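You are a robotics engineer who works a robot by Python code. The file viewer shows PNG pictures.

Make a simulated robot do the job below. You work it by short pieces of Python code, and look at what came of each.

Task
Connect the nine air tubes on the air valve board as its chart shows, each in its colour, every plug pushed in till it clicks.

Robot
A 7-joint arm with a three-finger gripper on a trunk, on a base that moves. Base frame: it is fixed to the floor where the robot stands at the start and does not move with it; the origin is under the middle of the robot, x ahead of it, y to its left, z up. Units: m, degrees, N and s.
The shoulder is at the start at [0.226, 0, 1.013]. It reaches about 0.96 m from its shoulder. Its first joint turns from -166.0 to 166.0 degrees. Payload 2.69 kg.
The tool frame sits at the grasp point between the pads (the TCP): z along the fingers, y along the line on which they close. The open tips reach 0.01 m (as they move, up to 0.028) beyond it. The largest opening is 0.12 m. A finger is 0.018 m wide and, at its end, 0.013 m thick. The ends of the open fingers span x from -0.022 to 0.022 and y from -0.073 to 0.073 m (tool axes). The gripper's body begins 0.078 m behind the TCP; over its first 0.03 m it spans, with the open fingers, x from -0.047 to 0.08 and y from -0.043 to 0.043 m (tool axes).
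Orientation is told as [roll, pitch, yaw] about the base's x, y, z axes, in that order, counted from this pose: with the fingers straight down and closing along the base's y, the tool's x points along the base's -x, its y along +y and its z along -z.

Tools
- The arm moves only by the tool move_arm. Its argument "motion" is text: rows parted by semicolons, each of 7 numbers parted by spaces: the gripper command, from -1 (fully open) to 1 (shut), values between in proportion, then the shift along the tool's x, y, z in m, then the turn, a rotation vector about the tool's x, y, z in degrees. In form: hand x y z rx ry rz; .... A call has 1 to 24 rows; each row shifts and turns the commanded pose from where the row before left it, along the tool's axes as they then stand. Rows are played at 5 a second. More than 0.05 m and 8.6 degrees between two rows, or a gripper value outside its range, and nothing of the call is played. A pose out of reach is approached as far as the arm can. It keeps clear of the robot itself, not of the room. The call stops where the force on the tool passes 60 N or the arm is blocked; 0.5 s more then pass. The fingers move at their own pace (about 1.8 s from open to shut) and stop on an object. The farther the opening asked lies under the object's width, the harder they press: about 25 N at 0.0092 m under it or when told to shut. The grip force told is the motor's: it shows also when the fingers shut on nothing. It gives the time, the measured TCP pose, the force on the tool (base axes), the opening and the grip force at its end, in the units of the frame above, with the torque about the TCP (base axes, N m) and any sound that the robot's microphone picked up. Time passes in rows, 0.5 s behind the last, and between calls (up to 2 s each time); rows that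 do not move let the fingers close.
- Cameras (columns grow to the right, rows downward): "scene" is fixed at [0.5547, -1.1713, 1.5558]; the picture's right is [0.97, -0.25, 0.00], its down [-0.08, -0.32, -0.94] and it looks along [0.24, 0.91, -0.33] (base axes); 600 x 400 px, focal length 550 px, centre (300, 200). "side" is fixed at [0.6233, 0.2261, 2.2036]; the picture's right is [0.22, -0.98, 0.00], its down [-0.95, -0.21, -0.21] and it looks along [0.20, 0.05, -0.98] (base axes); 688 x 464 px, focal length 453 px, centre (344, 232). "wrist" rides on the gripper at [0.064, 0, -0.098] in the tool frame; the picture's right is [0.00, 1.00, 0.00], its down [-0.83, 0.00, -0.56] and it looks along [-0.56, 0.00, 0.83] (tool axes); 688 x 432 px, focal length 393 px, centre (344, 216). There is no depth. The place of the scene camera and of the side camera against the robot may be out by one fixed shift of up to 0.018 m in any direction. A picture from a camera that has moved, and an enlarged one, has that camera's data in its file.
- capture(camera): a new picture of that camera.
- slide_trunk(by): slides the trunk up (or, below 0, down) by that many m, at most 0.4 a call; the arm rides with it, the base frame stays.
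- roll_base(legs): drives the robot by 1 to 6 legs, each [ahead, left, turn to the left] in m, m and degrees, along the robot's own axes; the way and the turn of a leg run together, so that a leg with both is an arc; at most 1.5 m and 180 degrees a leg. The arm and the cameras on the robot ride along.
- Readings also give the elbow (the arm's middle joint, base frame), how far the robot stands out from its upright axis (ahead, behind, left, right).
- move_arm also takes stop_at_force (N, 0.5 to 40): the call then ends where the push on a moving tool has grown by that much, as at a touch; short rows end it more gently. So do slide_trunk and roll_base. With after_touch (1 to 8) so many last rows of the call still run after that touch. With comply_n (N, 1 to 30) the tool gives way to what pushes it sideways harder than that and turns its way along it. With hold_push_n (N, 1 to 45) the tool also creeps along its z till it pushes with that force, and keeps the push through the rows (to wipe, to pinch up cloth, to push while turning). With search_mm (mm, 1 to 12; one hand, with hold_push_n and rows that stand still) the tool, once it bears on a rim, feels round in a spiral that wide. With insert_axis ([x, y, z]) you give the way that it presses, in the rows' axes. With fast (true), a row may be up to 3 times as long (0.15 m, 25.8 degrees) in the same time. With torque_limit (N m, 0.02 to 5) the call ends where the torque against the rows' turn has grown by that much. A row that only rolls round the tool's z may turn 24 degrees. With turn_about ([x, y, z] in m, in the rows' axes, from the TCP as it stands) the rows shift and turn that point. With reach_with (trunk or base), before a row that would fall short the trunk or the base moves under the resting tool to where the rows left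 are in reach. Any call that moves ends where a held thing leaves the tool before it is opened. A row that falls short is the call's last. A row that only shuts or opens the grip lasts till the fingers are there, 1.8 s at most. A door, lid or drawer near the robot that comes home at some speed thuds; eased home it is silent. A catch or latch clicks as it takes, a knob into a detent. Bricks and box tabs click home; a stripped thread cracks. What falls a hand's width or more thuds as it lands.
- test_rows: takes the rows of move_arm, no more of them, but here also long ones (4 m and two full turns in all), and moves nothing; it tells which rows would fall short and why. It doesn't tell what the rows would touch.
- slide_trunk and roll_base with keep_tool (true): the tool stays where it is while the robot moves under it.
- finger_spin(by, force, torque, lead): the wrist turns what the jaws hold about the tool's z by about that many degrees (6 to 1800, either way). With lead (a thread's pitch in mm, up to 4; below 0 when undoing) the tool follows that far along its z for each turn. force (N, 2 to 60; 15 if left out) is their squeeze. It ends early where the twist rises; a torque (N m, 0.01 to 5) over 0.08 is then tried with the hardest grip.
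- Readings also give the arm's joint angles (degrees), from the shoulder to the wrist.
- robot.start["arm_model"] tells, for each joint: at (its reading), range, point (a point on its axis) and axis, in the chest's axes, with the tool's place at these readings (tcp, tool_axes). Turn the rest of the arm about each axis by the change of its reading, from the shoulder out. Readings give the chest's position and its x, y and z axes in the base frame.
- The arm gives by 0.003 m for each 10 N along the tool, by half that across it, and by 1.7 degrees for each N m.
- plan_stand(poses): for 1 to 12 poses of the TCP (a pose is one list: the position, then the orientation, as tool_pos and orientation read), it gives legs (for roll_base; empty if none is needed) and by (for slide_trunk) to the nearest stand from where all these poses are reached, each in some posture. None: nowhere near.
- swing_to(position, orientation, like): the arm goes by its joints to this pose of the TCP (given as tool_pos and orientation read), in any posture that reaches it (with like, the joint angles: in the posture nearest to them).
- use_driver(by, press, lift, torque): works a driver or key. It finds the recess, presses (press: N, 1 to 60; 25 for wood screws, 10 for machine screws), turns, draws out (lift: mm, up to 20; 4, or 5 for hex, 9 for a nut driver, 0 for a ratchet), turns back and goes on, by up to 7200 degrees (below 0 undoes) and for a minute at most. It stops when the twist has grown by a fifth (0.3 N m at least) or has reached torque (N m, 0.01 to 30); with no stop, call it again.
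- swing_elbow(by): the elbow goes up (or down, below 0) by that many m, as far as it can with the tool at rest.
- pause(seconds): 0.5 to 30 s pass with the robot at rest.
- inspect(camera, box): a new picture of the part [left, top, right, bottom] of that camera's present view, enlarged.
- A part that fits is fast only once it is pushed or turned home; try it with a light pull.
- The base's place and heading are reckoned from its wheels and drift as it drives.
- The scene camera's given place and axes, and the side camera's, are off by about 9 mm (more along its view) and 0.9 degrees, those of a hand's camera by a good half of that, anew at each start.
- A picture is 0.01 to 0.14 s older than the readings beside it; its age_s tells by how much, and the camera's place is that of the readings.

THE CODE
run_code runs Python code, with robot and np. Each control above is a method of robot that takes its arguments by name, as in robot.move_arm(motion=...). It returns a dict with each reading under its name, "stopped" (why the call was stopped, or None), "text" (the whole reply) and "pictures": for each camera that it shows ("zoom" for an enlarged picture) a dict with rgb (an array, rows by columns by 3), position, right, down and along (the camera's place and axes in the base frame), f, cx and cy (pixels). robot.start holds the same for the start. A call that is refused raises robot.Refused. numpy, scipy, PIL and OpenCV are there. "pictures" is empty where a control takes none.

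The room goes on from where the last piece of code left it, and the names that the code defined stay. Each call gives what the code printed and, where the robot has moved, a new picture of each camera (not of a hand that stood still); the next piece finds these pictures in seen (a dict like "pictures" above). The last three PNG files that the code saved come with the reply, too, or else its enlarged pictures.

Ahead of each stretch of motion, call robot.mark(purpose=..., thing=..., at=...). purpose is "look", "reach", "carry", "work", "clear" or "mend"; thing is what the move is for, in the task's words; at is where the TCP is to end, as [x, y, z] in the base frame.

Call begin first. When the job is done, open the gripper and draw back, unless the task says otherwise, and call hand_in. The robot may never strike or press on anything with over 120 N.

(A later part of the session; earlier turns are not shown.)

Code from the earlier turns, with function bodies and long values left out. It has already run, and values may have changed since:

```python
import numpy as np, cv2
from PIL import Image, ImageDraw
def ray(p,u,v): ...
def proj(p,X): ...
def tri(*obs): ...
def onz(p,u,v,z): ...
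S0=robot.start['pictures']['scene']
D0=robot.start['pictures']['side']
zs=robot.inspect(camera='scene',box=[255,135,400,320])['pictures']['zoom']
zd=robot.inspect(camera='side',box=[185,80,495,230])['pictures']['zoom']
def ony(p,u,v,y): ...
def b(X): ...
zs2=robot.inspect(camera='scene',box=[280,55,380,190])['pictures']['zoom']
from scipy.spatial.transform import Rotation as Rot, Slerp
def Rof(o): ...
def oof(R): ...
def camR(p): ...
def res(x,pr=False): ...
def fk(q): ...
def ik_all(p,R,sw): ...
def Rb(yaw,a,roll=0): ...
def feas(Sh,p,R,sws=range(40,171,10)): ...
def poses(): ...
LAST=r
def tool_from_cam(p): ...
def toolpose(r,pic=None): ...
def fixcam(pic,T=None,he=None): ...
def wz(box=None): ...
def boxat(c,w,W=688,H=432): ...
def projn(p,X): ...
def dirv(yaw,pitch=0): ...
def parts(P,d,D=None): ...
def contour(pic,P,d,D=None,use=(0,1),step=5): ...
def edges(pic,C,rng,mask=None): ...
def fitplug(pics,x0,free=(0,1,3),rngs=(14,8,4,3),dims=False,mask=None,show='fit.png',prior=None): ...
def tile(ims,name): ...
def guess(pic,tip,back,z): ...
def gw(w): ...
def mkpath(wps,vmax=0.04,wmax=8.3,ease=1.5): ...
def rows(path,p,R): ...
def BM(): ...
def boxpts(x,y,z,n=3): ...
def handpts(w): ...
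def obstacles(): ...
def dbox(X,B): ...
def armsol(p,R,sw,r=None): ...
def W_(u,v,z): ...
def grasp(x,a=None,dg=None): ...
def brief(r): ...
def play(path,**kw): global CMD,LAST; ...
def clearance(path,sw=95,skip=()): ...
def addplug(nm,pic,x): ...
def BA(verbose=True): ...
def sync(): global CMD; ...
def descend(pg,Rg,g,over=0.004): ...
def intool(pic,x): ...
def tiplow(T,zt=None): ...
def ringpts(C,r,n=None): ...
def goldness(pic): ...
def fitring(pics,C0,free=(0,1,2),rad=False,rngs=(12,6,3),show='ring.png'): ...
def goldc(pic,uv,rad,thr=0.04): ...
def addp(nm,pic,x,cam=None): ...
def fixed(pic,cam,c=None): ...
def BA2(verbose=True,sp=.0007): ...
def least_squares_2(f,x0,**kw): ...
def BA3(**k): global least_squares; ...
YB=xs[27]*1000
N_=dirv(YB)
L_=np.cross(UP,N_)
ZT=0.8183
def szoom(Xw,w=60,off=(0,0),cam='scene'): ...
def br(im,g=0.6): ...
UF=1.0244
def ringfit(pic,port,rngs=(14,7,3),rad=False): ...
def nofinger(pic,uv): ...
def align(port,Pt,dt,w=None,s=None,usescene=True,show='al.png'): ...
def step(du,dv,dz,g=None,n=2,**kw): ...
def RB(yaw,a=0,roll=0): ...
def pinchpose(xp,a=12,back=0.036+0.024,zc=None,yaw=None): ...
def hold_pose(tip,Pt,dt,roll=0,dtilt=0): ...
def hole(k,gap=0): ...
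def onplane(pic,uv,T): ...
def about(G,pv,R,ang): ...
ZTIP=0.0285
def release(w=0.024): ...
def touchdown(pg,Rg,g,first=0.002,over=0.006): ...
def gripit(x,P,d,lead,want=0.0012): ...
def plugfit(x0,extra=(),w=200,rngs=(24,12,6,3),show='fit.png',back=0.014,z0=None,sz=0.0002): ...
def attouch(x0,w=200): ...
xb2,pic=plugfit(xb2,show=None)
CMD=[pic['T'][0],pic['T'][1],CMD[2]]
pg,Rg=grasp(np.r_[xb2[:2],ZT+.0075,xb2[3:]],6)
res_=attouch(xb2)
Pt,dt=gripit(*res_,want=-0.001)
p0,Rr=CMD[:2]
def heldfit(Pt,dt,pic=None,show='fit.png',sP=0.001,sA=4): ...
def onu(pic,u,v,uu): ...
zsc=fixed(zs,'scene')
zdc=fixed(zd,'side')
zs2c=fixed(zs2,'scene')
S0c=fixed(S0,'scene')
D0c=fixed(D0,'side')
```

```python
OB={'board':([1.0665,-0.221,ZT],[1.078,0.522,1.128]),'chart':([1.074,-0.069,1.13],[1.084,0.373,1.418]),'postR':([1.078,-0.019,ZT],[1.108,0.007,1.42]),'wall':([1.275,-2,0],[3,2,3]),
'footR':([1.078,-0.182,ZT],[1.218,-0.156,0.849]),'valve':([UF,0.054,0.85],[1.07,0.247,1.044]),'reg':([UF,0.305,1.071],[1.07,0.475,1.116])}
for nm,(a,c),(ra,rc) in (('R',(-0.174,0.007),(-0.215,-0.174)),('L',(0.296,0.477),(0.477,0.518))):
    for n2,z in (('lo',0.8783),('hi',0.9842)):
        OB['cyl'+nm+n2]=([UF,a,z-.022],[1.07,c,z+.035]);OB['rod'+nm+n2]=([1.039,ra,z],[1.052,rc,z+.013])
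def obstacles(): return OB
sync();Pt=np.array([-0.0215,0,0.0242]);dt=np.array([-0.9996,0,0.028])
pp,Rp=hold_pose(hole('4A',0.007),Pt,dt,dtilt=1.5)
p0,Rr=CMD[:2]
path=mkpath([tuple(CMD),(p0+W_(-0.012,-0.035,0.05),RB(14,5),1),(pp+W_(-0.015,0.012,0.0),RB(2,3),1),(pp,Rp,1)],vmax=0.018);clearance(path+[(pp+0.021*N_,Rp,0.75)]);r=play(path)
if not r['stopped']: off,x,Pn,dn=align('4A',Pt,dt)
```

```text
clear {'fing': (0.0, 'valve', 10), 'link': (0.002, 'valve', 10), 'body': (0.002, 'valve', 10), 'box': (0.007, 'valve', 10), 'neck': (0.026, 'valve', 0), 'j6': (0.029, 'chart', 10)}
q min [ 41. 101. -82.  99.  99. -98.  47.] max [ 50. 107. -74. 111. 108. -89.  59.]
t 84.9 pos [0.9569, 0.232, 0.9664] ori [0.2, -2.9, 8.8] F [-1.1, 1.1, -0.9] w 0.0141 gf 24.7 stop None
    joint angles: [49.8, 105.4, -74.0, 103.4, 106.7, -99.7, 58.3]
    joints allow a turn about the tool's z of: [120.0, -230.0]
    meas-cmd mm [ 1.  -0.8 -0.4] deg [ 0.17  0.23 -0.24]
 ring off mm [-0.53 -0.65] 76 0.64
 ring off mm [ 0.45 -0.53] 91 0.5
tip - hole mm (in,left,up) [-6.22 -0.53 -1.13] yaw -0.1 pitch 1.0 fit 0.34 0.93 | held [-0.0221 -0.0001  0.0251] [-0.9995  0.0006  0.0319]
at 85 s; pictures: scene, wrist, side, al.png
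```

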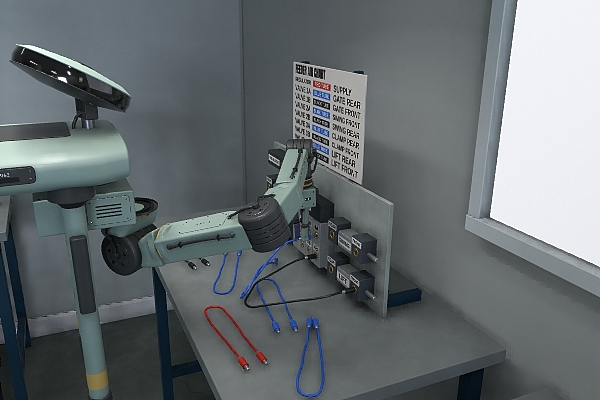

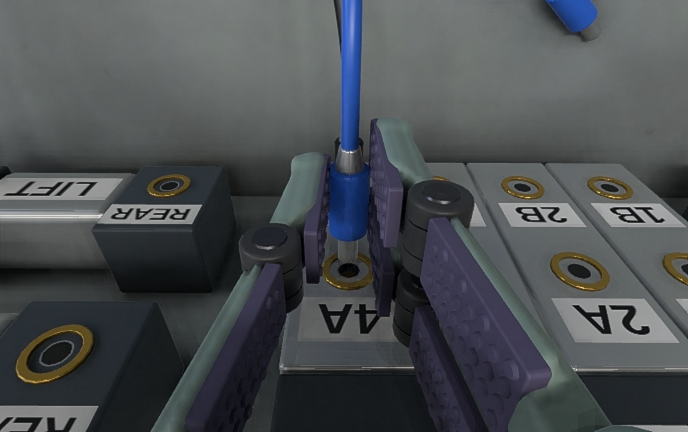

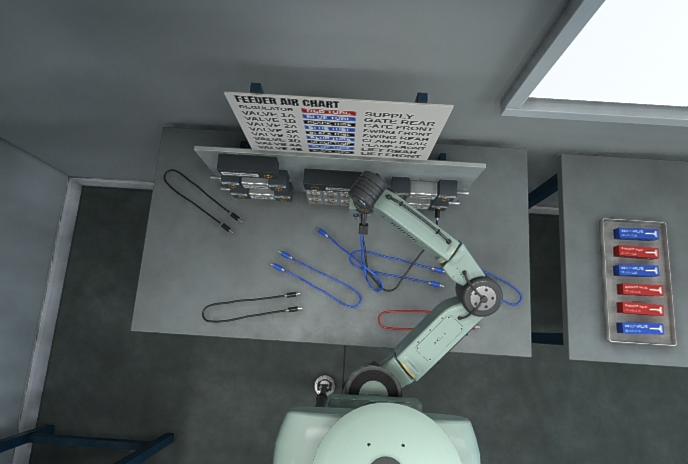

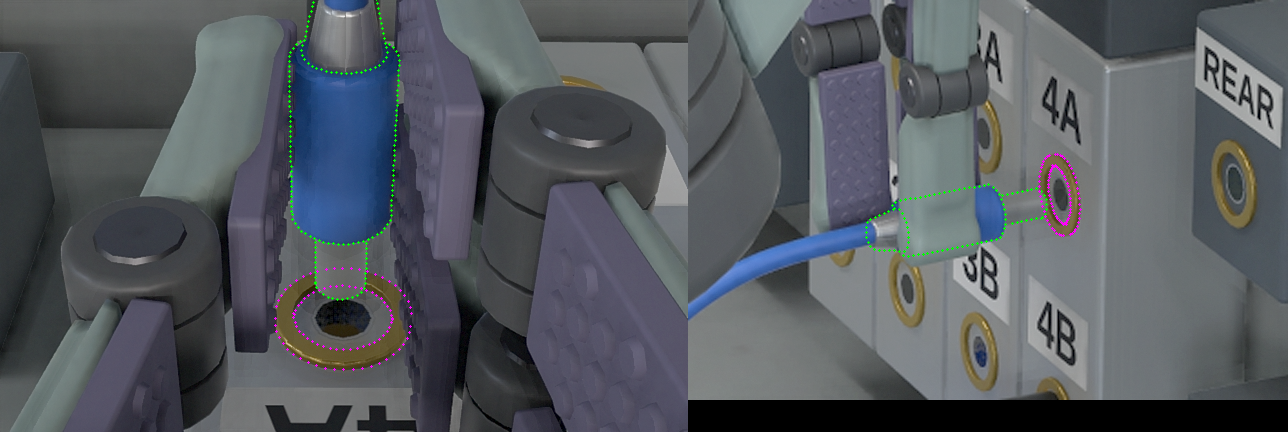

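```python
def insert(off,port,what,fmax=24,depth1=0.007,over=0.010):
    sync();p0,Rr=CMD[:2];q_=p0-W_(0,off[1],off[2]);gap=-off[0]
    robot.mark(purpose='work',thing=what,at=list(map(float,q_+(gap+0.014)*N_)))
    s1=[0.3*max(gap-0.001,0),0.7*max(gap-0.001,0)]+list(np.arange(max(gap-0.001,0.0005),gap+depth1+1e-6,0.002))
    r=play([(q_+N_*s,Rr,1) for s in s1],stop_at_force=4)
    if r['stopped']: print('STOPPED at the mouth, went',b(CMD[0]-p0));return r,False
    r=play([(q_+N_*s,Rr,1) for s in np.arange(s1[-1]+0.002,gap+0.014+over,0.002)],stop_at_force=fmax)
    print('went',b(np.array(r['tool_pos'])-p0),'gap was',gap,'torque',r['ft_torque'])
    return r,'snap' in r['text'] or 'click' in r['text']
Pt,dt=Pn,dn
r,ok=insert(off,'4A','push blue plug into VALVE 4A');print(ok)
off,x,Pn,dn=align('4A',Pt,dt)
```

```text
t 87.4 pos [0.9648, 0.2342, 0.9669] ori [0.2, -2.9, 8.9] F [-0.6, 0.6, -0.1] w 0.0141 gf 25.3 stop stopped in row 7: the force on the tool changed by as much as was asked; the commanded pose now lies on the row's line, as far along as the tool got
    joint angles: [48.8, 106.0, -74.9, 101.1, 106.6, -99.4, 56.8]
    joints allow a turn about the tool's z of: [120.0, -230.0]
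    stopped in row 7: the force on the tool changed by as much as was asked; the commanded pose now lies on the row's line, as far along as the tool got
STOPPED at the mouth, went [0.0088 0.001  0.0008]
False
 ring off mm [-0.2  -2.82] 53 0.54
 ring off mm [ 0.45 -0.55] 82 0.49
tip - hole mm (in,left,up) [ 4.07  0.07 -0.35] yaw 0.1 pitch -1.3 fit 0.63 0.82 | held [-0.023  -0.0001  0.0265] [-0.9974  0.0021  0.0722]
at 87 s; pictures: scene, wrist, side, al.png
```

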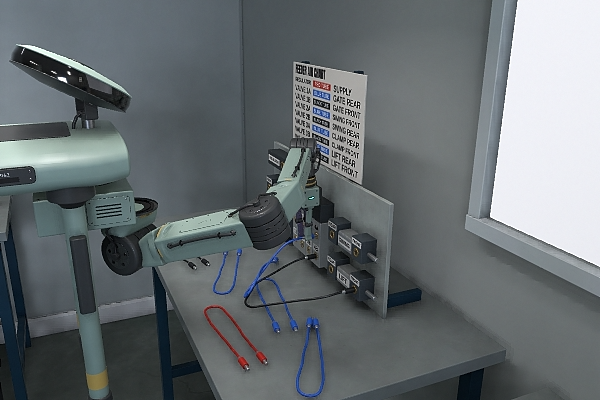

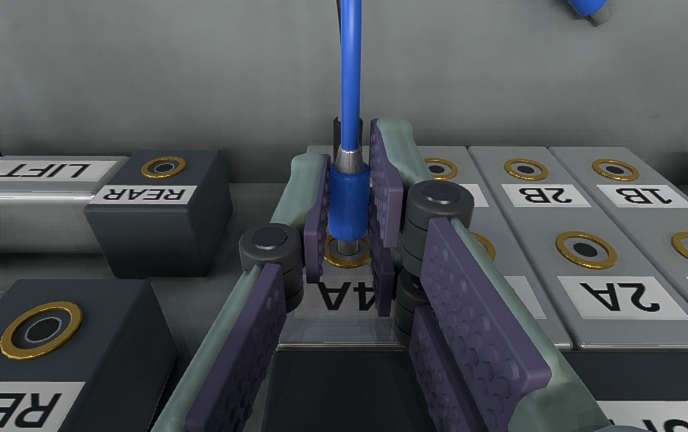

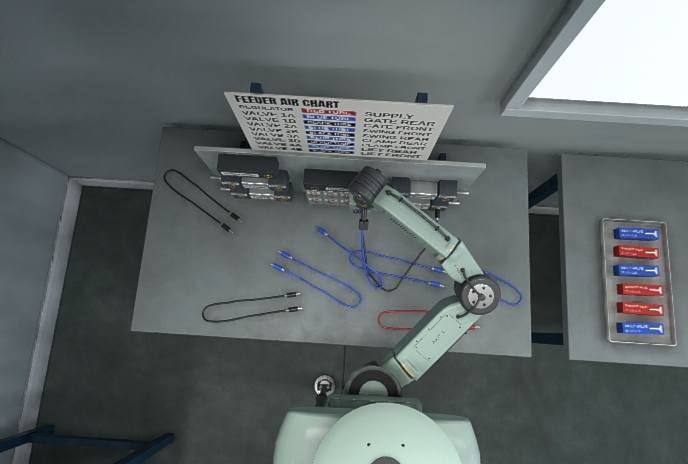

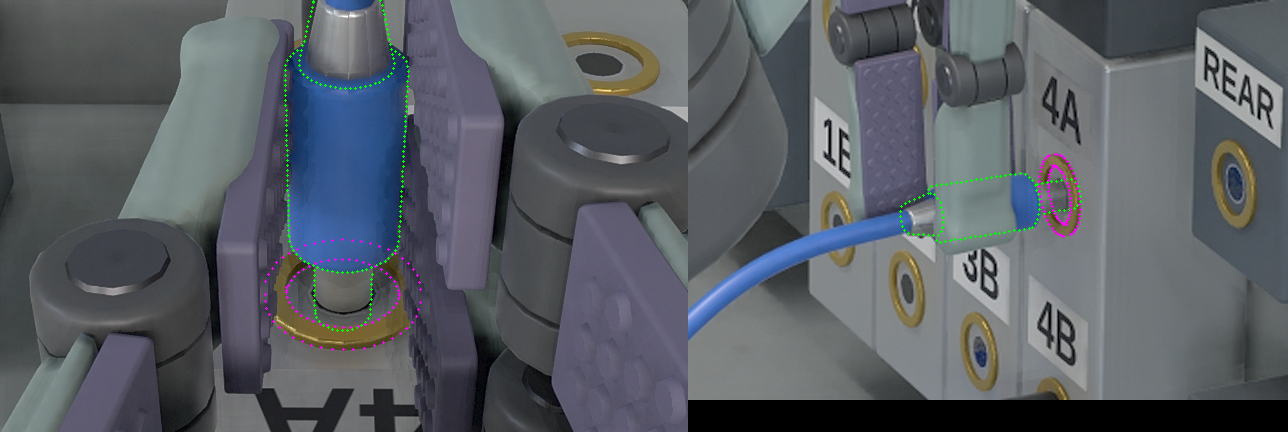

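```python
p0,Rr=CMD[:2]
r=play([(p0+N_*s,Rr,1) for s in (0.002,0.004,0.006,0.006,0.006)]);print(r['ft_torque'])
off,x,Pn,dn=align('4A',Pt,dt)
s8=szoom(W_(UF,0.08,1.04),70);Image.fromarray(br(s8['rgb'])).save('s.png')
```

```text
t 88.5 pos [0.969, 0.2345, 0.9681] ori [0.0, -2.4, 8.8] F [-5.8, -2.1, 0.7] w 0.0141 gf 25.0 stop None
    mean force: [-6.34, -2.0, 0.18]
    joint angles: [48.1, 106.0, -75.2, 100.0, 106.6, -99.8, 56.4]
    joints allow a turn about the tool's z of: [120.0, -230.0]
    meas-cmd mm [-1.7 -0.6  1.2] deg [-0.27  0.46 -0.11]
[-0.08, 0.13, -0.02]
 ring off mm [-0.78 -2.14] 45 0.46
 ring off mm [ 0.42 -0.52] 78 0.5
tip - hole mm (in,left,up) [ 7.57 -0.07 -0.17] yaw -0.4 pitch -0.7 fit 0.54 0.86 | held [-0.0228 -0.0002  0.0261] [-0.9985 -0.0038  0.0545]
at 89 s; pictures: scene, wrist, side, al.png, s.png
```

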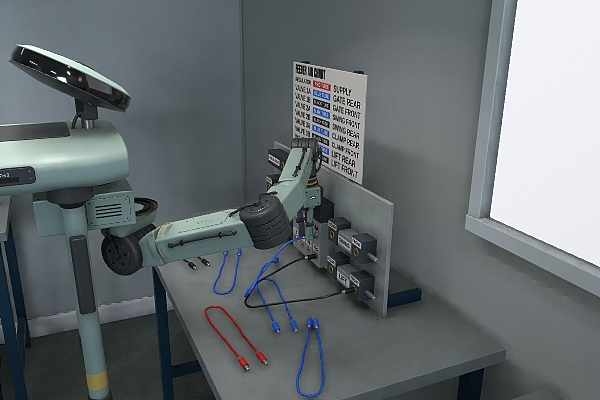

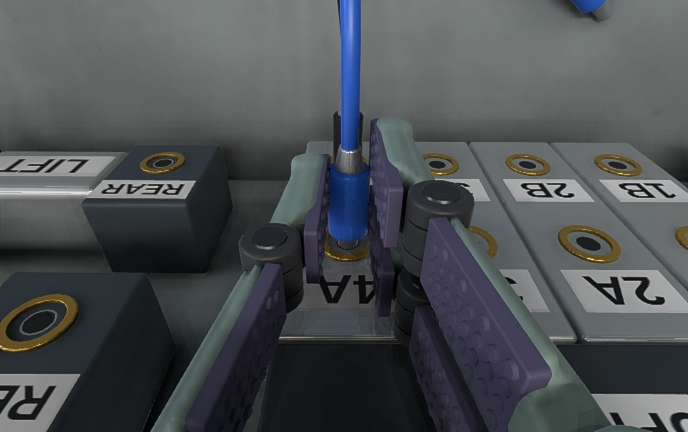

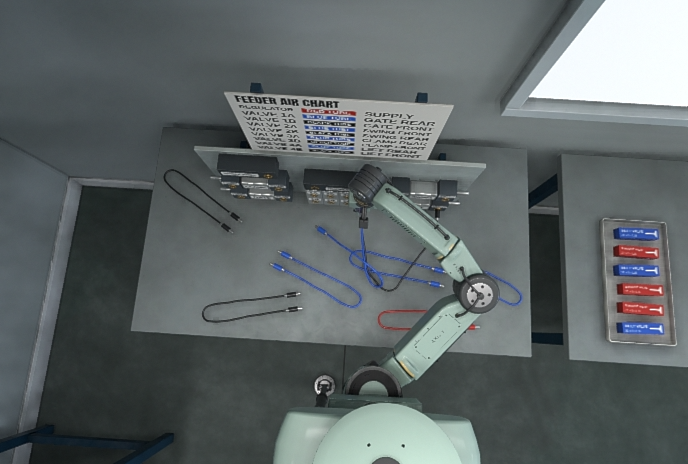

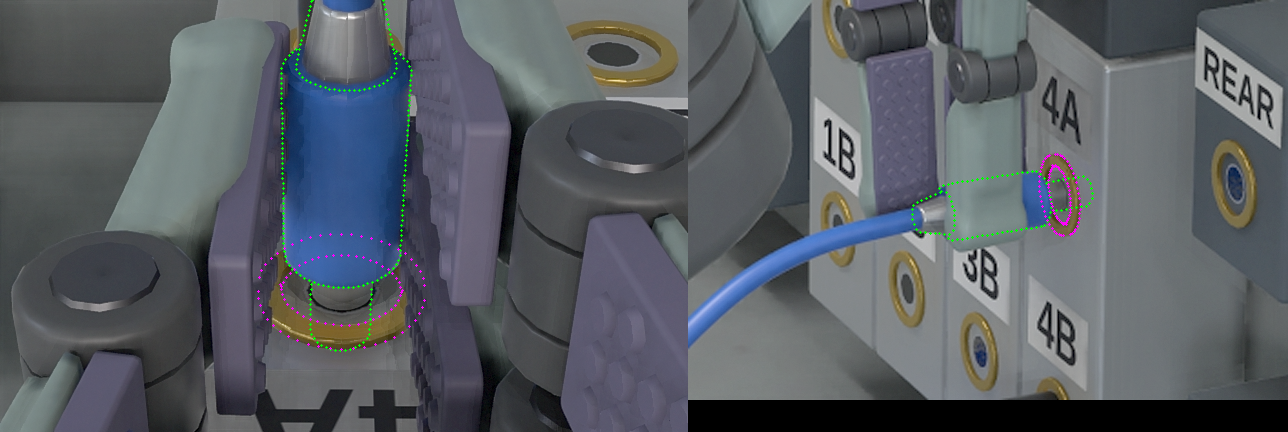

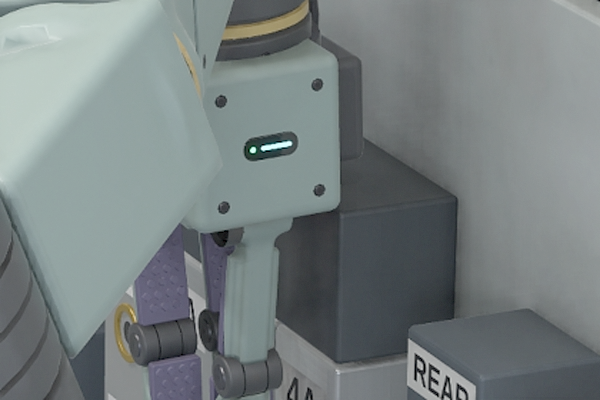

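```python
p0,Rr=CMD[:2]
R2=Rot.from_rotvec(-np.radians(1.2)*L_).as_matrix()@Rr;pv=np.array([-0.02,0,0.025]);p2=p0+Rr@pv-R2@pv
r=play([(p2+N_*s,R2,1) for s in np.arange(0.002,0.0141,0.002)],stop_at_force=20);print(r['ft_torque'])
off,x,Pn,dn=align('4A',Pt,dt)
```

```text
t 90.3 pos [0.9755, 0.2362, 0.9677] ori [-0.1, -2.6, 9.2] F [-22.8, -4.5, -0.4] w 0.0141 gf 24.8 stop None
    joint angles: [47.3, 105.8, -75.6, 98.6, 105.9, -100.0, 55.3]
    joints allow a turn about the tool's z of: [120.0, -230.0]
    heard: snap
    meas-cmd mm [-8.6 -1.1  1.3] deg [-0.53  1.43  0.28]
[-0.15, 0.61, -0.01]
 ring off mm [ 0.38 -1.44] 36 0.73
 ring off mm [ 0.3  -0.48] 57 0.5
tip - hole mm (in,left,up) [13.65 -0.12  0.17] yaw -0.4 pitch 0.4 fit 0.54 0.83 | held [-0.0222 -0.0003  0.0256] [-0.9992 -0.0127  0.0375]
at 91 s; pictures: scene, wrist, side, al.png
```

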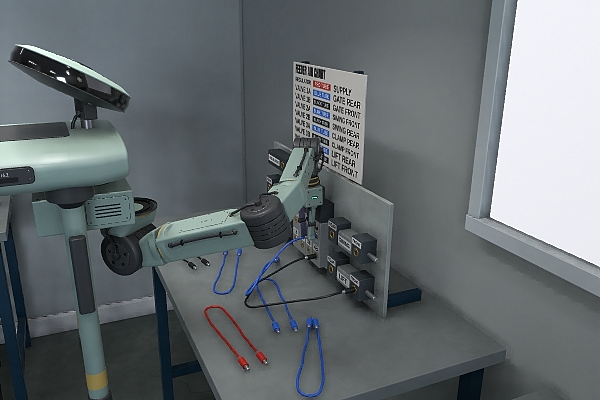

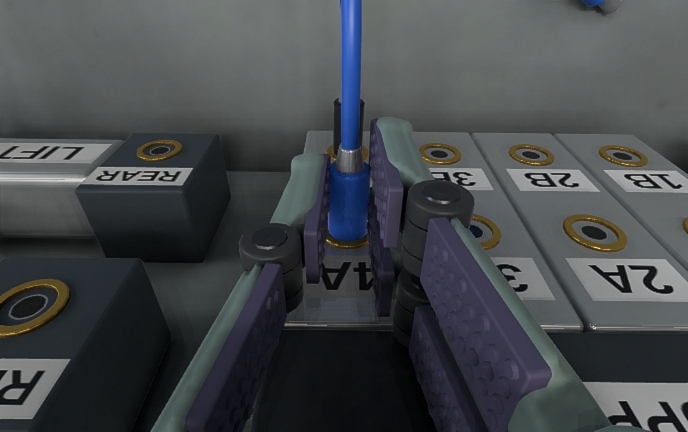

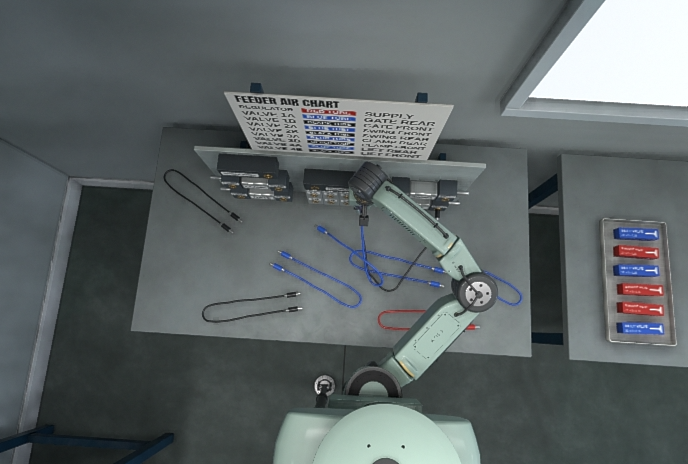

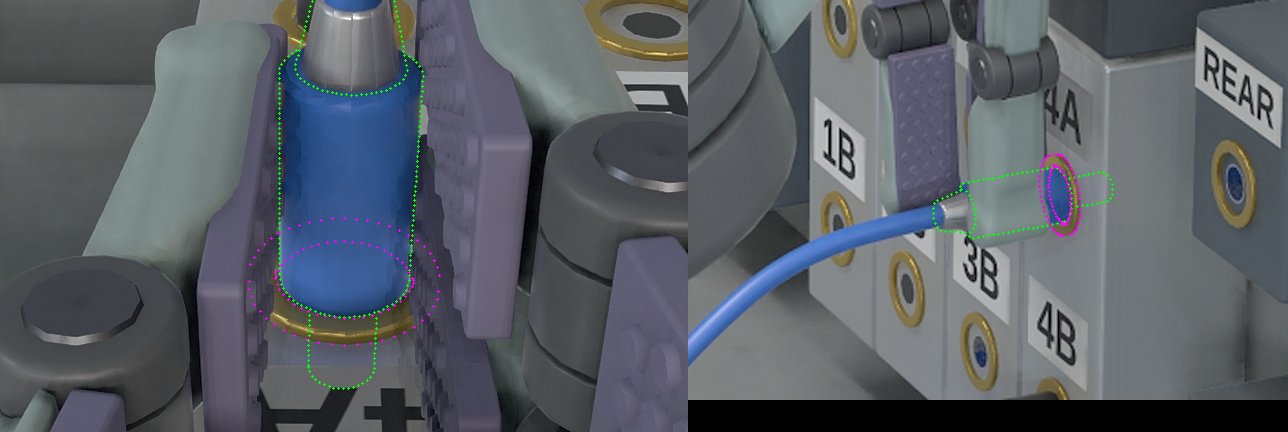

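```python
def pullcheck(F=None):
    F=-(np.array(LAST['contact_force'])@N_) if F is None else F
    p0,Rr=CMD[:2];d=max(F,0)*0.00038+0.0027
    r=play([(p0-N_*s,Rr,1) for s in (0.4*d,0.8*d,d,d,d)]);return r
r=pullcheck()
dA=szoom(W_(0.88,0.13,0.83),130,cam='side');sA=szoom(W_(0.86,0.1,0.85),120)
tile([br(dA['rgb'],.8),br(sA['rgb'],.8)],'a.png')
```

```text
t 91.7 pos [0.9747, 0.2353, 0.9678] ori [0.1, -4.1, 8.9] F [3.0, 2.1, -0.6] w 0.0141 gf 25.1 stop None
    mean force: [2.69, 2.07, -0.36]
    joint angles: [48.4, 105.6, -74.9, 100.5, 105.0, -99.0, 56.4]
    joints allow a turn about the tool's z of: [120.0, -230.0]
    meas-cmd mm [ 2.  -0.2  1.4] deg [-0.1  -0.02 -0.01]
at 92 s; pictures: scene, wrist, side, a.png
```

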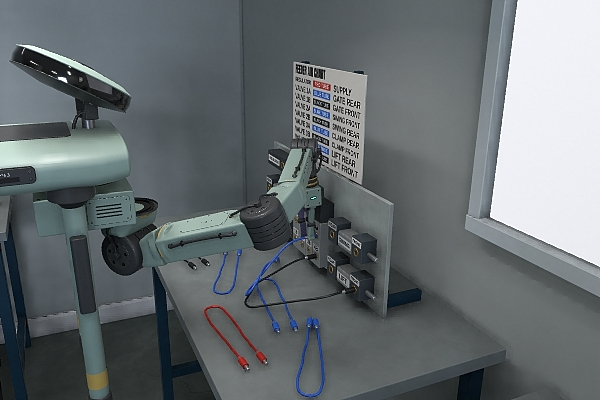

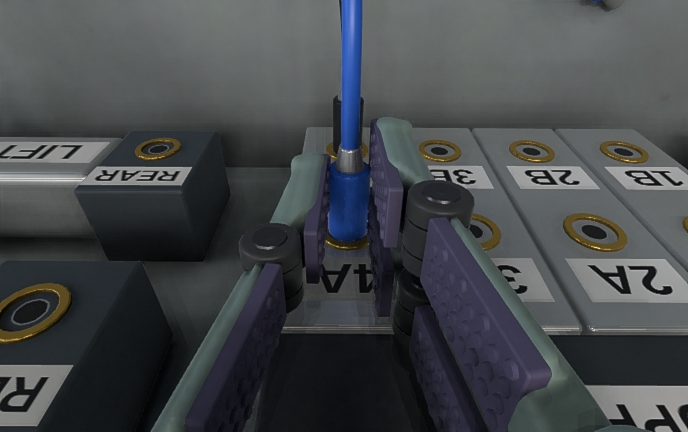

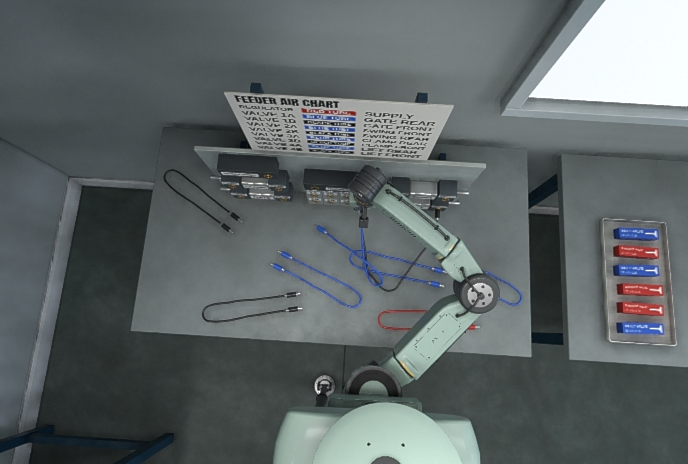

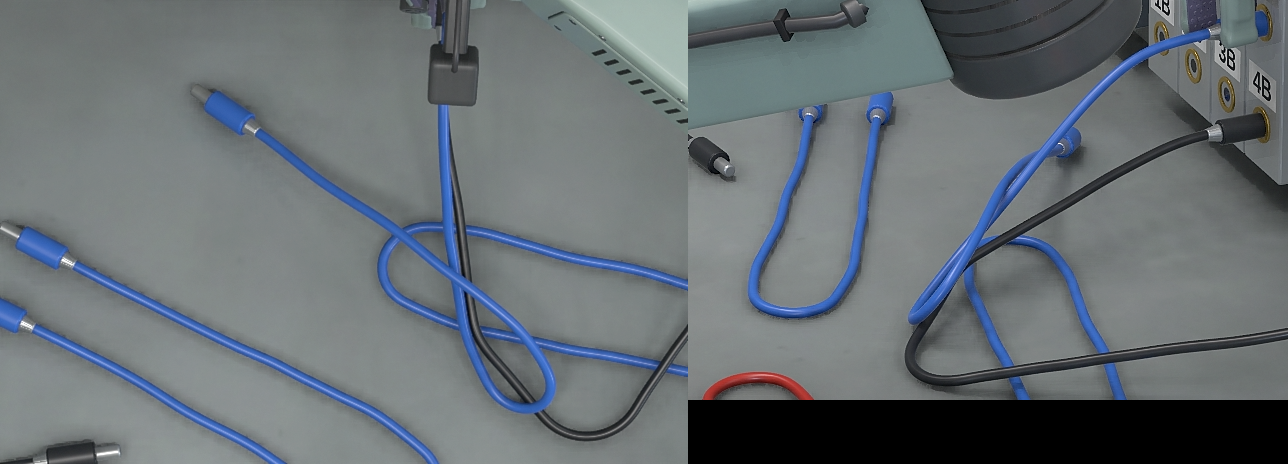

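```python
x0=guess(dA,(193,89),(258,135),ZT+.0075)
dB=szoom(np.array(x0[:3]),60,cam='side');sB=szoom(np.array(x0[:3])-0.02*dirv(x0[3]),50)
print(b(tri((dA,258,135),(sA,1052-688,152))[0]),b(tri((dA,455,283),(sA,990-688,228))[0]))
x0[4]=-15;x0[2]+=0.003
xb,e,g=fitplug([dB,sB],x0,free=(0,1,2,3,4),rngs=(16,10,6,3));print(b(xb[:3]),xb[3]-YB,xb[4],e,g)
```

```text
[0.9341 0.185  0.8327] [0.8495 0.0657 0.8529]
[0.9564 0.2134 0.8264] 56.35136510302795 -12.284216426231271 0.511412891848124 0.8461538461538461
at 92 s; pictures: fit.png
```

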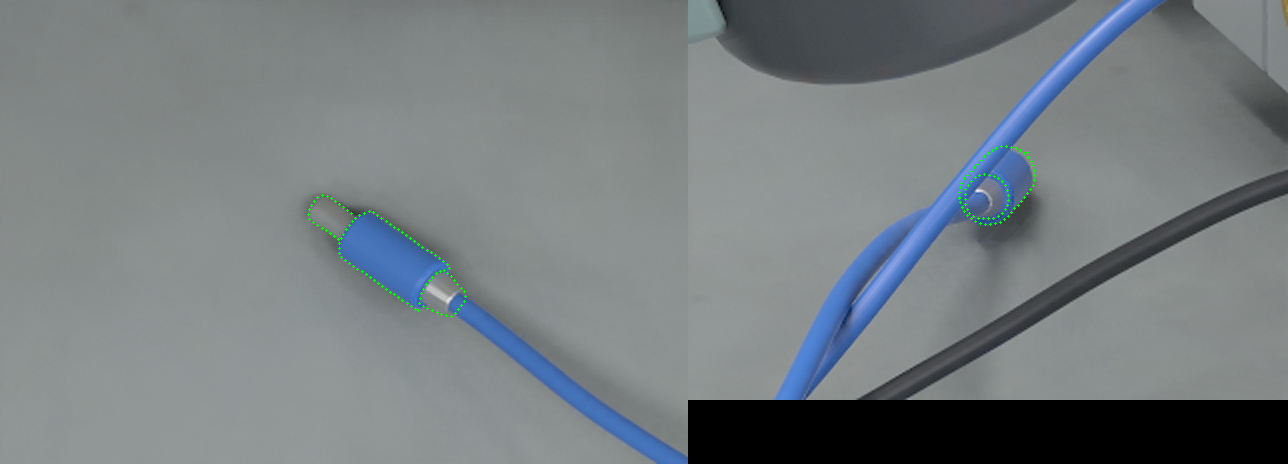

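```python
def grasp2(x,A,lead=-0.001,depth=0.005):
    a=A+x[4];R=Rof([0,-a,x[3]]);Ar=np.radians(A);d=np.array([-np.cos(Ar),0,np.sin(Ar)]);touch=False
    for _ in range(4):
        zP=ZTIP-depth;xP=-0.022-(lead+depth*np.sin(Ar))/np.cos(Ar);P=np.array([xP,0,zP]);p=np.array(x[:3])-R@P
        low=min((p+R@np.array([sx,0,ZTIP]))[2] for sx in (-.022,.022))-ZT-0.0005
        if low<-1e-5: depth+=low;touch=True
    print('grasp: hand tilt',round(a,1),'P',P,'overlap',round(((P-0.028*d)[0]-0.004)*1000,1),'tip over table mm',round((low+.0005)*1000,1),'touch',touch)
    return p,R,P,d,touch
pg,Rg,Pt,dt,tc=grasp2(xb,12.5,depth=0.001);g=gw(.028)
robot.mark(purpose='clear',thing='blue plug in VALVE 4A',at=list(map(float,CMD[0]+W_(-0.02,0,0.02))))
release(0.024);p0,Rr=CMD[:2]
robot.mark(purpose='reach',thing='blue tube, second plug',at=list(map(float,pg)))
path=mkpath([tuple(CMD),(p0+W_(-0.012,0,0.016),Rr,gw(.026)),(p0+W_(-0.04,0.035,0.015),RB(15,3),g),(pg+W_(0,-0.02,0.075),RB(50,1),g),(pg+W_(0,0,0.035),Rg,g)],vmax=0.028)
clearance(path+[(pg,Rg,g)]);r=play(path)
def plugfit2(x0,cams=('scene','side'),w=200,show='fit.png',rngs=(20,10,5,3)):
    "free plug, wrist + fixed cameras; fixed-camera stills may be old ones of the same plug"
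    full=wz();pic=wz(boxat(proj(full,np.array(x0[:3])-0.014*dirv(x0[3],x0[4])),w))
    x,e,g=fitplug([pic],x0[:5],free=(0,1,2,3,4),rngs=rngs,mask=nofinger,show=show,prior=lambda z:[(z[2]-x0[2])/0.0001,(z[4]-x0[4])/0.5])
    print('plug',b(x[:3]),'yaw',round(x[3]-YB,1),'pitch',round(x[4],1),'moved mm',((x[:3]-np.array(x0[:3]))*1000).round(1),'fit',round(e,2),round(g,2));return x[:5],pic
xb2,pic=plugfit2(xb)
```

```text
grasp: hand tilt 0.2 P [-0.0212  0.      0.0275] overlap 2.1 tip over table mm 6.9 touch False
t 92.3 pos [0.9743, 0.2348, 0.9662] ori [0.2, -4.1, 8.9] F [-0.7, 0.1, 0.0] w 0.0245 gf 0.1 stop None
    mean force: [0.98, 0.86, -0.11]
    joint angles: [48.5, 105.6, -74.8, 100.8, 105.0, -99.0, 56.4]
    joints allow a turn about the tool's z of: [120.0, -230.0]
    meas-cmd mm [-0.5 -0.6 -1.3] deg [ 0.07  0.09 -0.11]
clear {'fing': (0.005, 'valve', 0), 'link': (0.009, 'valve', 0), 'body': (0.014, 'valve', 0), 'box': (0.017, 'valve', 0), 'neck': (0.033, 'valve', 10), 'j6': (0.036, 'valve', 10)}
q min [ 36.  99. -85. 100. 100. -99.  18.] max [ 50. 108. -73. 109. 110. -91.  56.]
t 94.8 pos [0.9023, 0.3411, 0.8877] ori [-0.2, -0.2, 65.3] F [0.1, -0.2, 0.3] w 0.0279 gf 0.0 stop None
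    joint angles: [35.4, 97.3, -78.8, 108.2, 100.3, -98.1, 18.8]
    joints allow a turn about the tool's z of: [160.0, -190.0]
    meas-cmd mm [ 0.2 -0.7 -1.1] deg [-0.1  -0.18 -0.1 ]
plug [0.9561 0.2127 0.8264] yaw 57.1 pitch -14.1 moved mm [-0.2 -0.8 -0. ] fit 0.08 0.98
at 95 s; pictures: scene, wrist, side, fit.png
```

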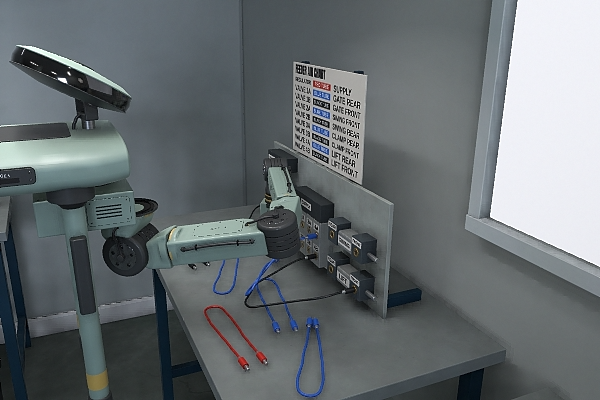

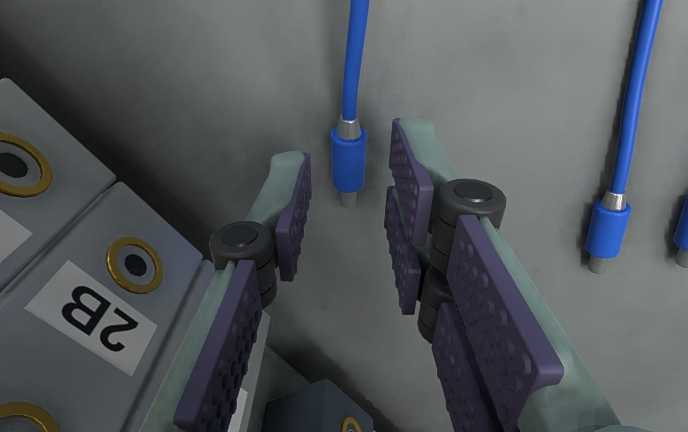

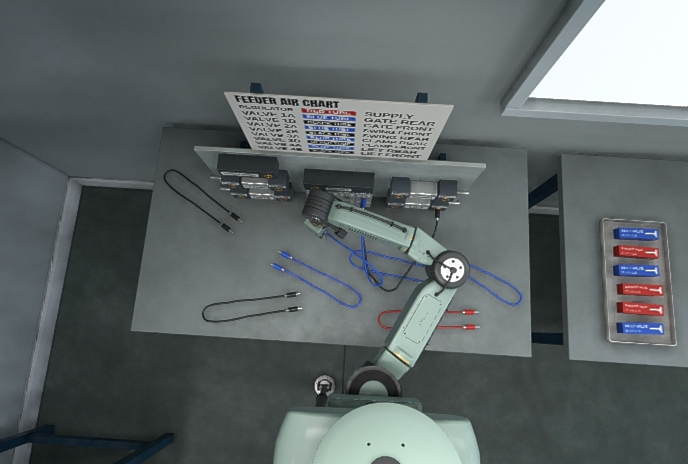

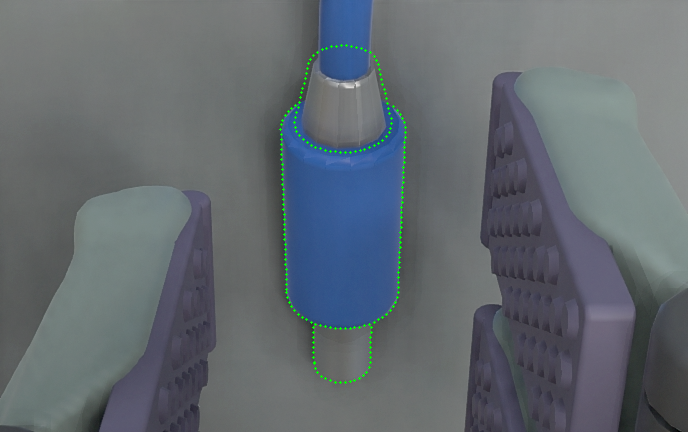

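```python
xb2,pic=plugfit2(np.r_[xb2[:2],0.8258,xb2[3],-14],show=None);CMD=[pic['T'][0],pic['T'][1],CMD[2]]
pg,Rg,Pt,dt,tc=grasp2(xb2,13,depth=0.0015)
r=play(mkpath([tuple(CMD),(pg+[0,0,0.018],Rg,g),(pg,Rg,g)],vmax=0.015))
xb3,pic3=plugfit2(xb2);P,d=intool(pic3,xb3);lead=(P-np.array([-0.022,0,ZTIP]))@d;print(P,d,lead,(P-0.028*d)[0]-0.004)
print('two-view',b(fitplug([pic,pic3],xb3,free=(0,1,2,3,4),rngs=(6,3),mask=nofinger,show=None)[0][:3]))
```

```text
plug [0.9562 0.2129 0.8259] yaw 57.1 pitch -14.0 moved mm [0.1 0.3 0.1] fit 0.47 0.99
grasp: hand tilt -1.0 P [-0.0213  0.      0.027 ] overlap 2.0 tip over table mm 6.0 touch False
t 96.1 pos [0.9024, 0.3419, 0.8547] ori [0.2, 1.1, 65.9] F [0.1, -0.1, -0.4] w 0.0279 gf 0.1 stop None
    joint angles: [34.9, 95.8, -82.5, 108.3, 98.4, -96.2, 18.2]
    joints allow a turn about the tool's z of: [160.0, -190.0]
    meas-cmd mm [0.  0.3 1.5] deg [-0.04  0.24 -0.23]
plug [0.9556 0.2126 0.8252] yaw 57.1 pitch -13.8 moved mm [-0.6 -0.4 -0.6] fit 0.06 0.99
[-0.0206 -0.0004  0.0285] [-0.9754  0.0018  0.2202] -0.0013767759880045545 0.002714393169463071
two-view [0.9558 0.2127 0.825 ]
at 96 s; pictures: scene, wrist, side, fit.png
```

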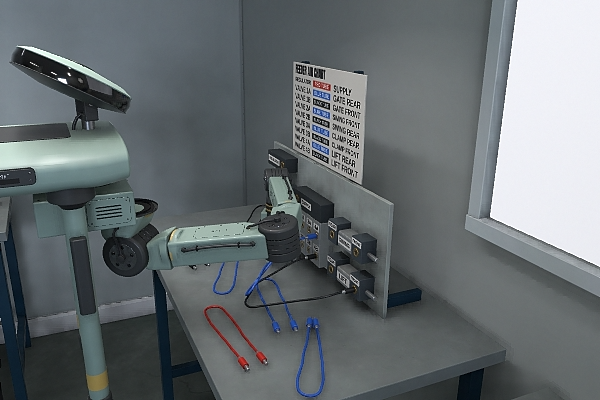

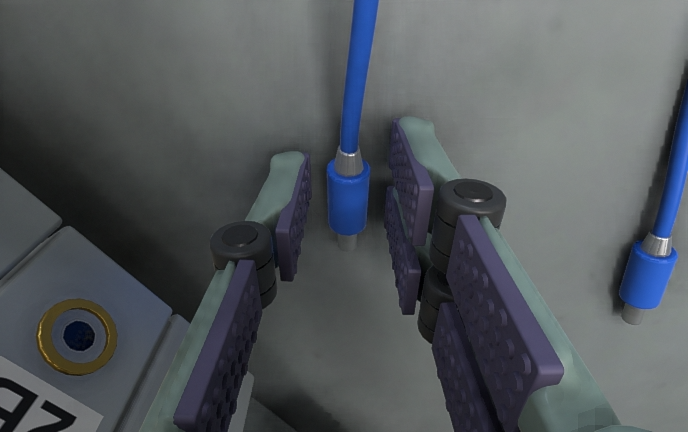

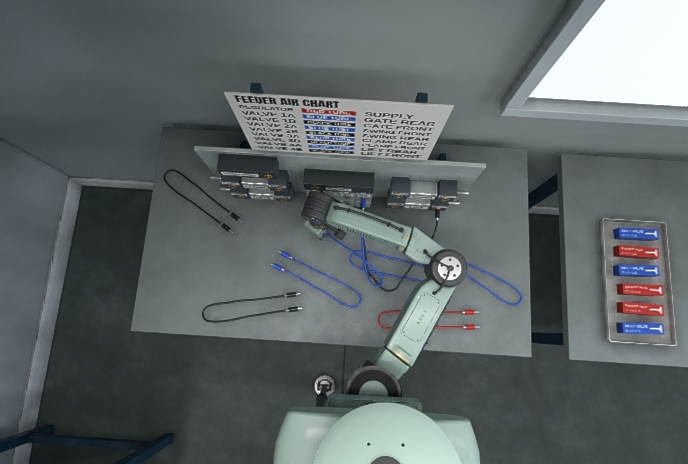

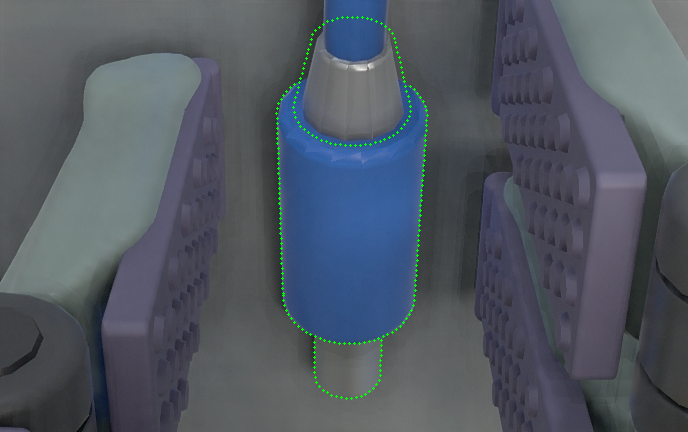

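```python
sync();p0,Rr,g=CMD;sh=Rr@np.array([0.0006,0,0.0008])
r=play([(p0+sh,Rr,g),(p0+sh,Rr,1)]);Pt=P-np.array([0.0006,-0.0004,0.0008]);dt=np.array([d[0],0,d[2]])
pp,Rp=hold_pose(hole('liftR',0.007),Pt,dt)
robot.mark(purpose='carry',thing='blue tube plug to LIFT REAR',at=list(map(float,pp)))
p0,Rr=CMD[:2]
wps=[tuple(CMD),(p0+W_(-0.003,-0.004,0.022),Rr,1),(W_(0.915,0.145,0.965),RB(36,4),1),(W_(0.912,0.075,0.985),RB(15,8),1),(W_(0.925,0.005,0.955),RB(2,11),1),(pp+W_(-0.018,0.001,0.004),Rp,1),(pp,Rp,1)]
path=mkpath(wps,vmax=0.02,ease=2.5);clearance(path+[(pp+0.021*N_,Rp,0.75)]);r=play(path)
if not r['stopped']: off,x,Pn,dn=align('liftR',Pt,dt)
```

```text
t 96.9 pos [0.9015, 0.3412, 0.8545] ori [0.2, 1.1, 65.9] F [1.1, 0.1, -0.6] w 0.0143 gf 24.8 stop None
    joint angles: [35.0, 95.8, -82.5, 108.5, 98.4, -96.2, 18.2]
    joints allow a turn about the tool's z of: [160.0, -190.0]
    meas-cmd mm [-0.1 -0.3  1.2] deg [ 0.01  0.03 -0.15]
clear {'fing': (0.0, 'cylRlo', 21), 'link': (0.018, 'cylRhi', 21), 'body': (0.018, 'cylRhi', 21), 'box': (0.0, 'cylRhi', 21), 'neck': (0.024, 'cylRhi', 21), 'j6': (0.036, 'valve', 0)}
q min [ 36. 100. -85. 109.  96. -96.  17.] max [ 71. 108. -67. 122. 112. -86.  53.]
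t 101.5 pos [0.9671, 0.1339, 0.901] ori [0.1, -13.0, 9.0] F [0.1, -0.1, -0.3] w 0.0143 gf 25.2 stop None
    joint angles: [67.1, 96.1, -75.8, 117.0, 91.7, -91.7, 51.5]
    joints allow a turn about the tool's z of: [120.0, -220.0]
    meas-cmd mm [-0.3 -1.4  0.4] deg [ 0.14 -0.26 -0.03]
 ring off mm [-1.3  -0.13] 74 0.48
 ring off mm [ 0.74 -0.26] 91 0.05
tip - hole mm (in,left,up) [-7.01 -0.54 -0.72] yaw -0.4 pitch 0.2 fit 0.48 0.94 | held [-0.0219 -0.0003  0.0286] [-0.9749 -0.0088  0.2223]
at 101 s; pictures: scene, wrist, side, al.png
```

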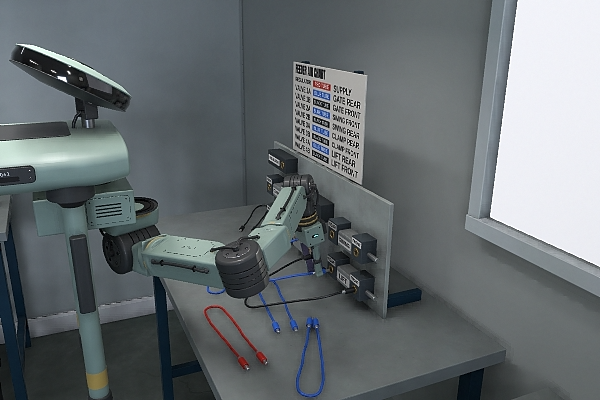

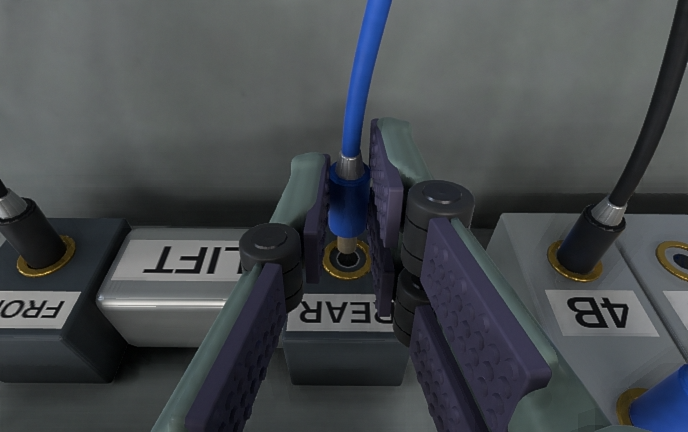

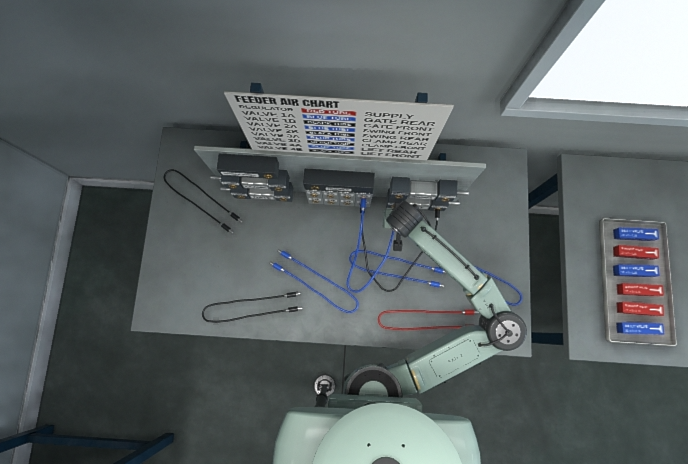

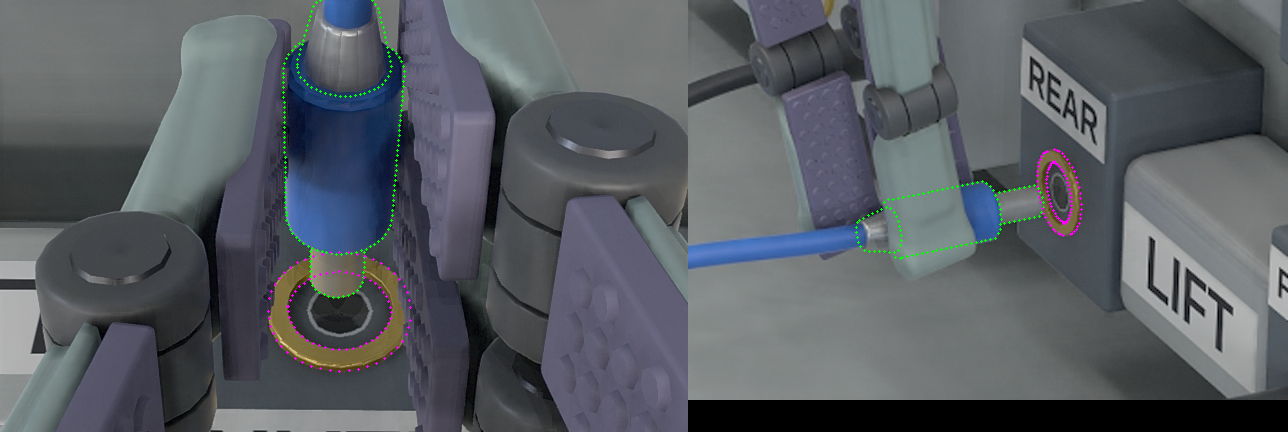

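```python
def insert(off,port,what,Pt,fmax=23,depth1=0.006,over=0.0085,dtilt=1.5):
    sync();p0,Rr=CMD[:2];q_=p0-W_(0,off[1],off[2]);gap=-off[0]
    robot.mark(purpose='work',thing=what,at=list(map(float,q_+(gap+0.014)*N_)))
    s1=[0.35*max(gap-0.002,0),0.75*max(gap-0.002,0)]+list(np.linspace(max(gap-0.001,0.0005),gap+depth1,5))
    r=play([(q_+N_*s,Rr,1) for s in s1],stop_at_force=7)
    went=b(toolpose(r)[0]-p0)[0]
    if r['stopped'] or -(np.array(r['contact_force'])@N_)>7.5:
        print('STOPPED at the mouth, depth',went-gap);return r,False
    G=q_+Rr@Pt;ss=np.linspace(s1[-1],gap+0.014+over,9)[1:];path=[]
    for i,s in enumerate(ss):
        R2=Rot.from_rotvec(-np.radians(dtilt*min(1,(i+1)/5))*Rr[:,1]).as_matrix()@Rr;path.append((G+N_*s-R2@Pt,R2,1))
    r=play(path,stop_at_force=fmax)
    print('went',b(np.array(r['tool_pos'])-p0),'gap was',gap,'torque',r['ft_torque'])
    return r,'snap' in r['text'] or 'click' in r['text']
Pt,dt=Pn,dn
r,ok=insert(off,'liftR','push blue plug into LIFT REAR',Pt);print(ok)
off,x,Pn,dn=align('liftR',Pt,dt)
if ok: pullcheck()
```

```text
t 103.1 pos [0.9773, 0.1373, 0.9017] ori [0.0, -12.8, 8.9] F [-3.9, -0.7, -0.2] w 0.0143 gf 24.9 stop None
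    joint angles: [65.6, 96.2, -76.1, 114.7, 91.6, -91.9, 50.6]
    joints allow a turn about the tool's z of: [120.0, -220.0]
    meas-cmd mm [-2.1  1.1  0.7] deg [-0.07  0.2  -0.21]
t 104.9 pos [0.9876, 0.1381, 0.9017] ori [0.1, -13.1, 9.3] F [-24.2, -6.2, 2.6] w 0.0143 gf 24.7 stop None
    joint angles: [64.4, 95.8, -76.5, 112.8, 90.7, -91.7, 49.6]
    joints allow a turn about the tool's z of: [120.0, -220.0]
    heard: snap
    meas-cmd mm [-7.5 -0.6  1.4] deg [-0.16  1.4   0.21]
went [0.0214 0.0011 0.0014] gap was 0.0070079174171276395 torque [-0.14, 0.47, -0.04]
True
 ring off mm [-0.77  0.32] 29 0.41
 ring off mm [ 0.39 -0.05] 52 0.4
tip - hole mm (in,left,up) [13.79  0.35 -1.58] yaw 0.1 pitch -4.3 fit 0.77 0.75 | held [-0.022  -0.0003  0.0291] [-0.9544 -0.0053  0.2986]
t 106.0 pos [0.9867, 0.1389, 0.9011] ori [0.2, -14.8, 9.1] F [6.4, -0.4, 1.3] w 0.0143 gf 24.9 stop None
    mean force: [5.32, -0.06, 1.55]
    joint angles: [65.6, 96.1, -76.5, 114.7, 89.9, -90.1, 50.5]
    joints allow a turn about the tool's z of: [120.0, -220.0]
    meas-cmd mm [3.6 2.1 0.8] deg [ 0.2  -0.26  0.04]
at 106 s; pictures: scene, wrist, side, al.png
```

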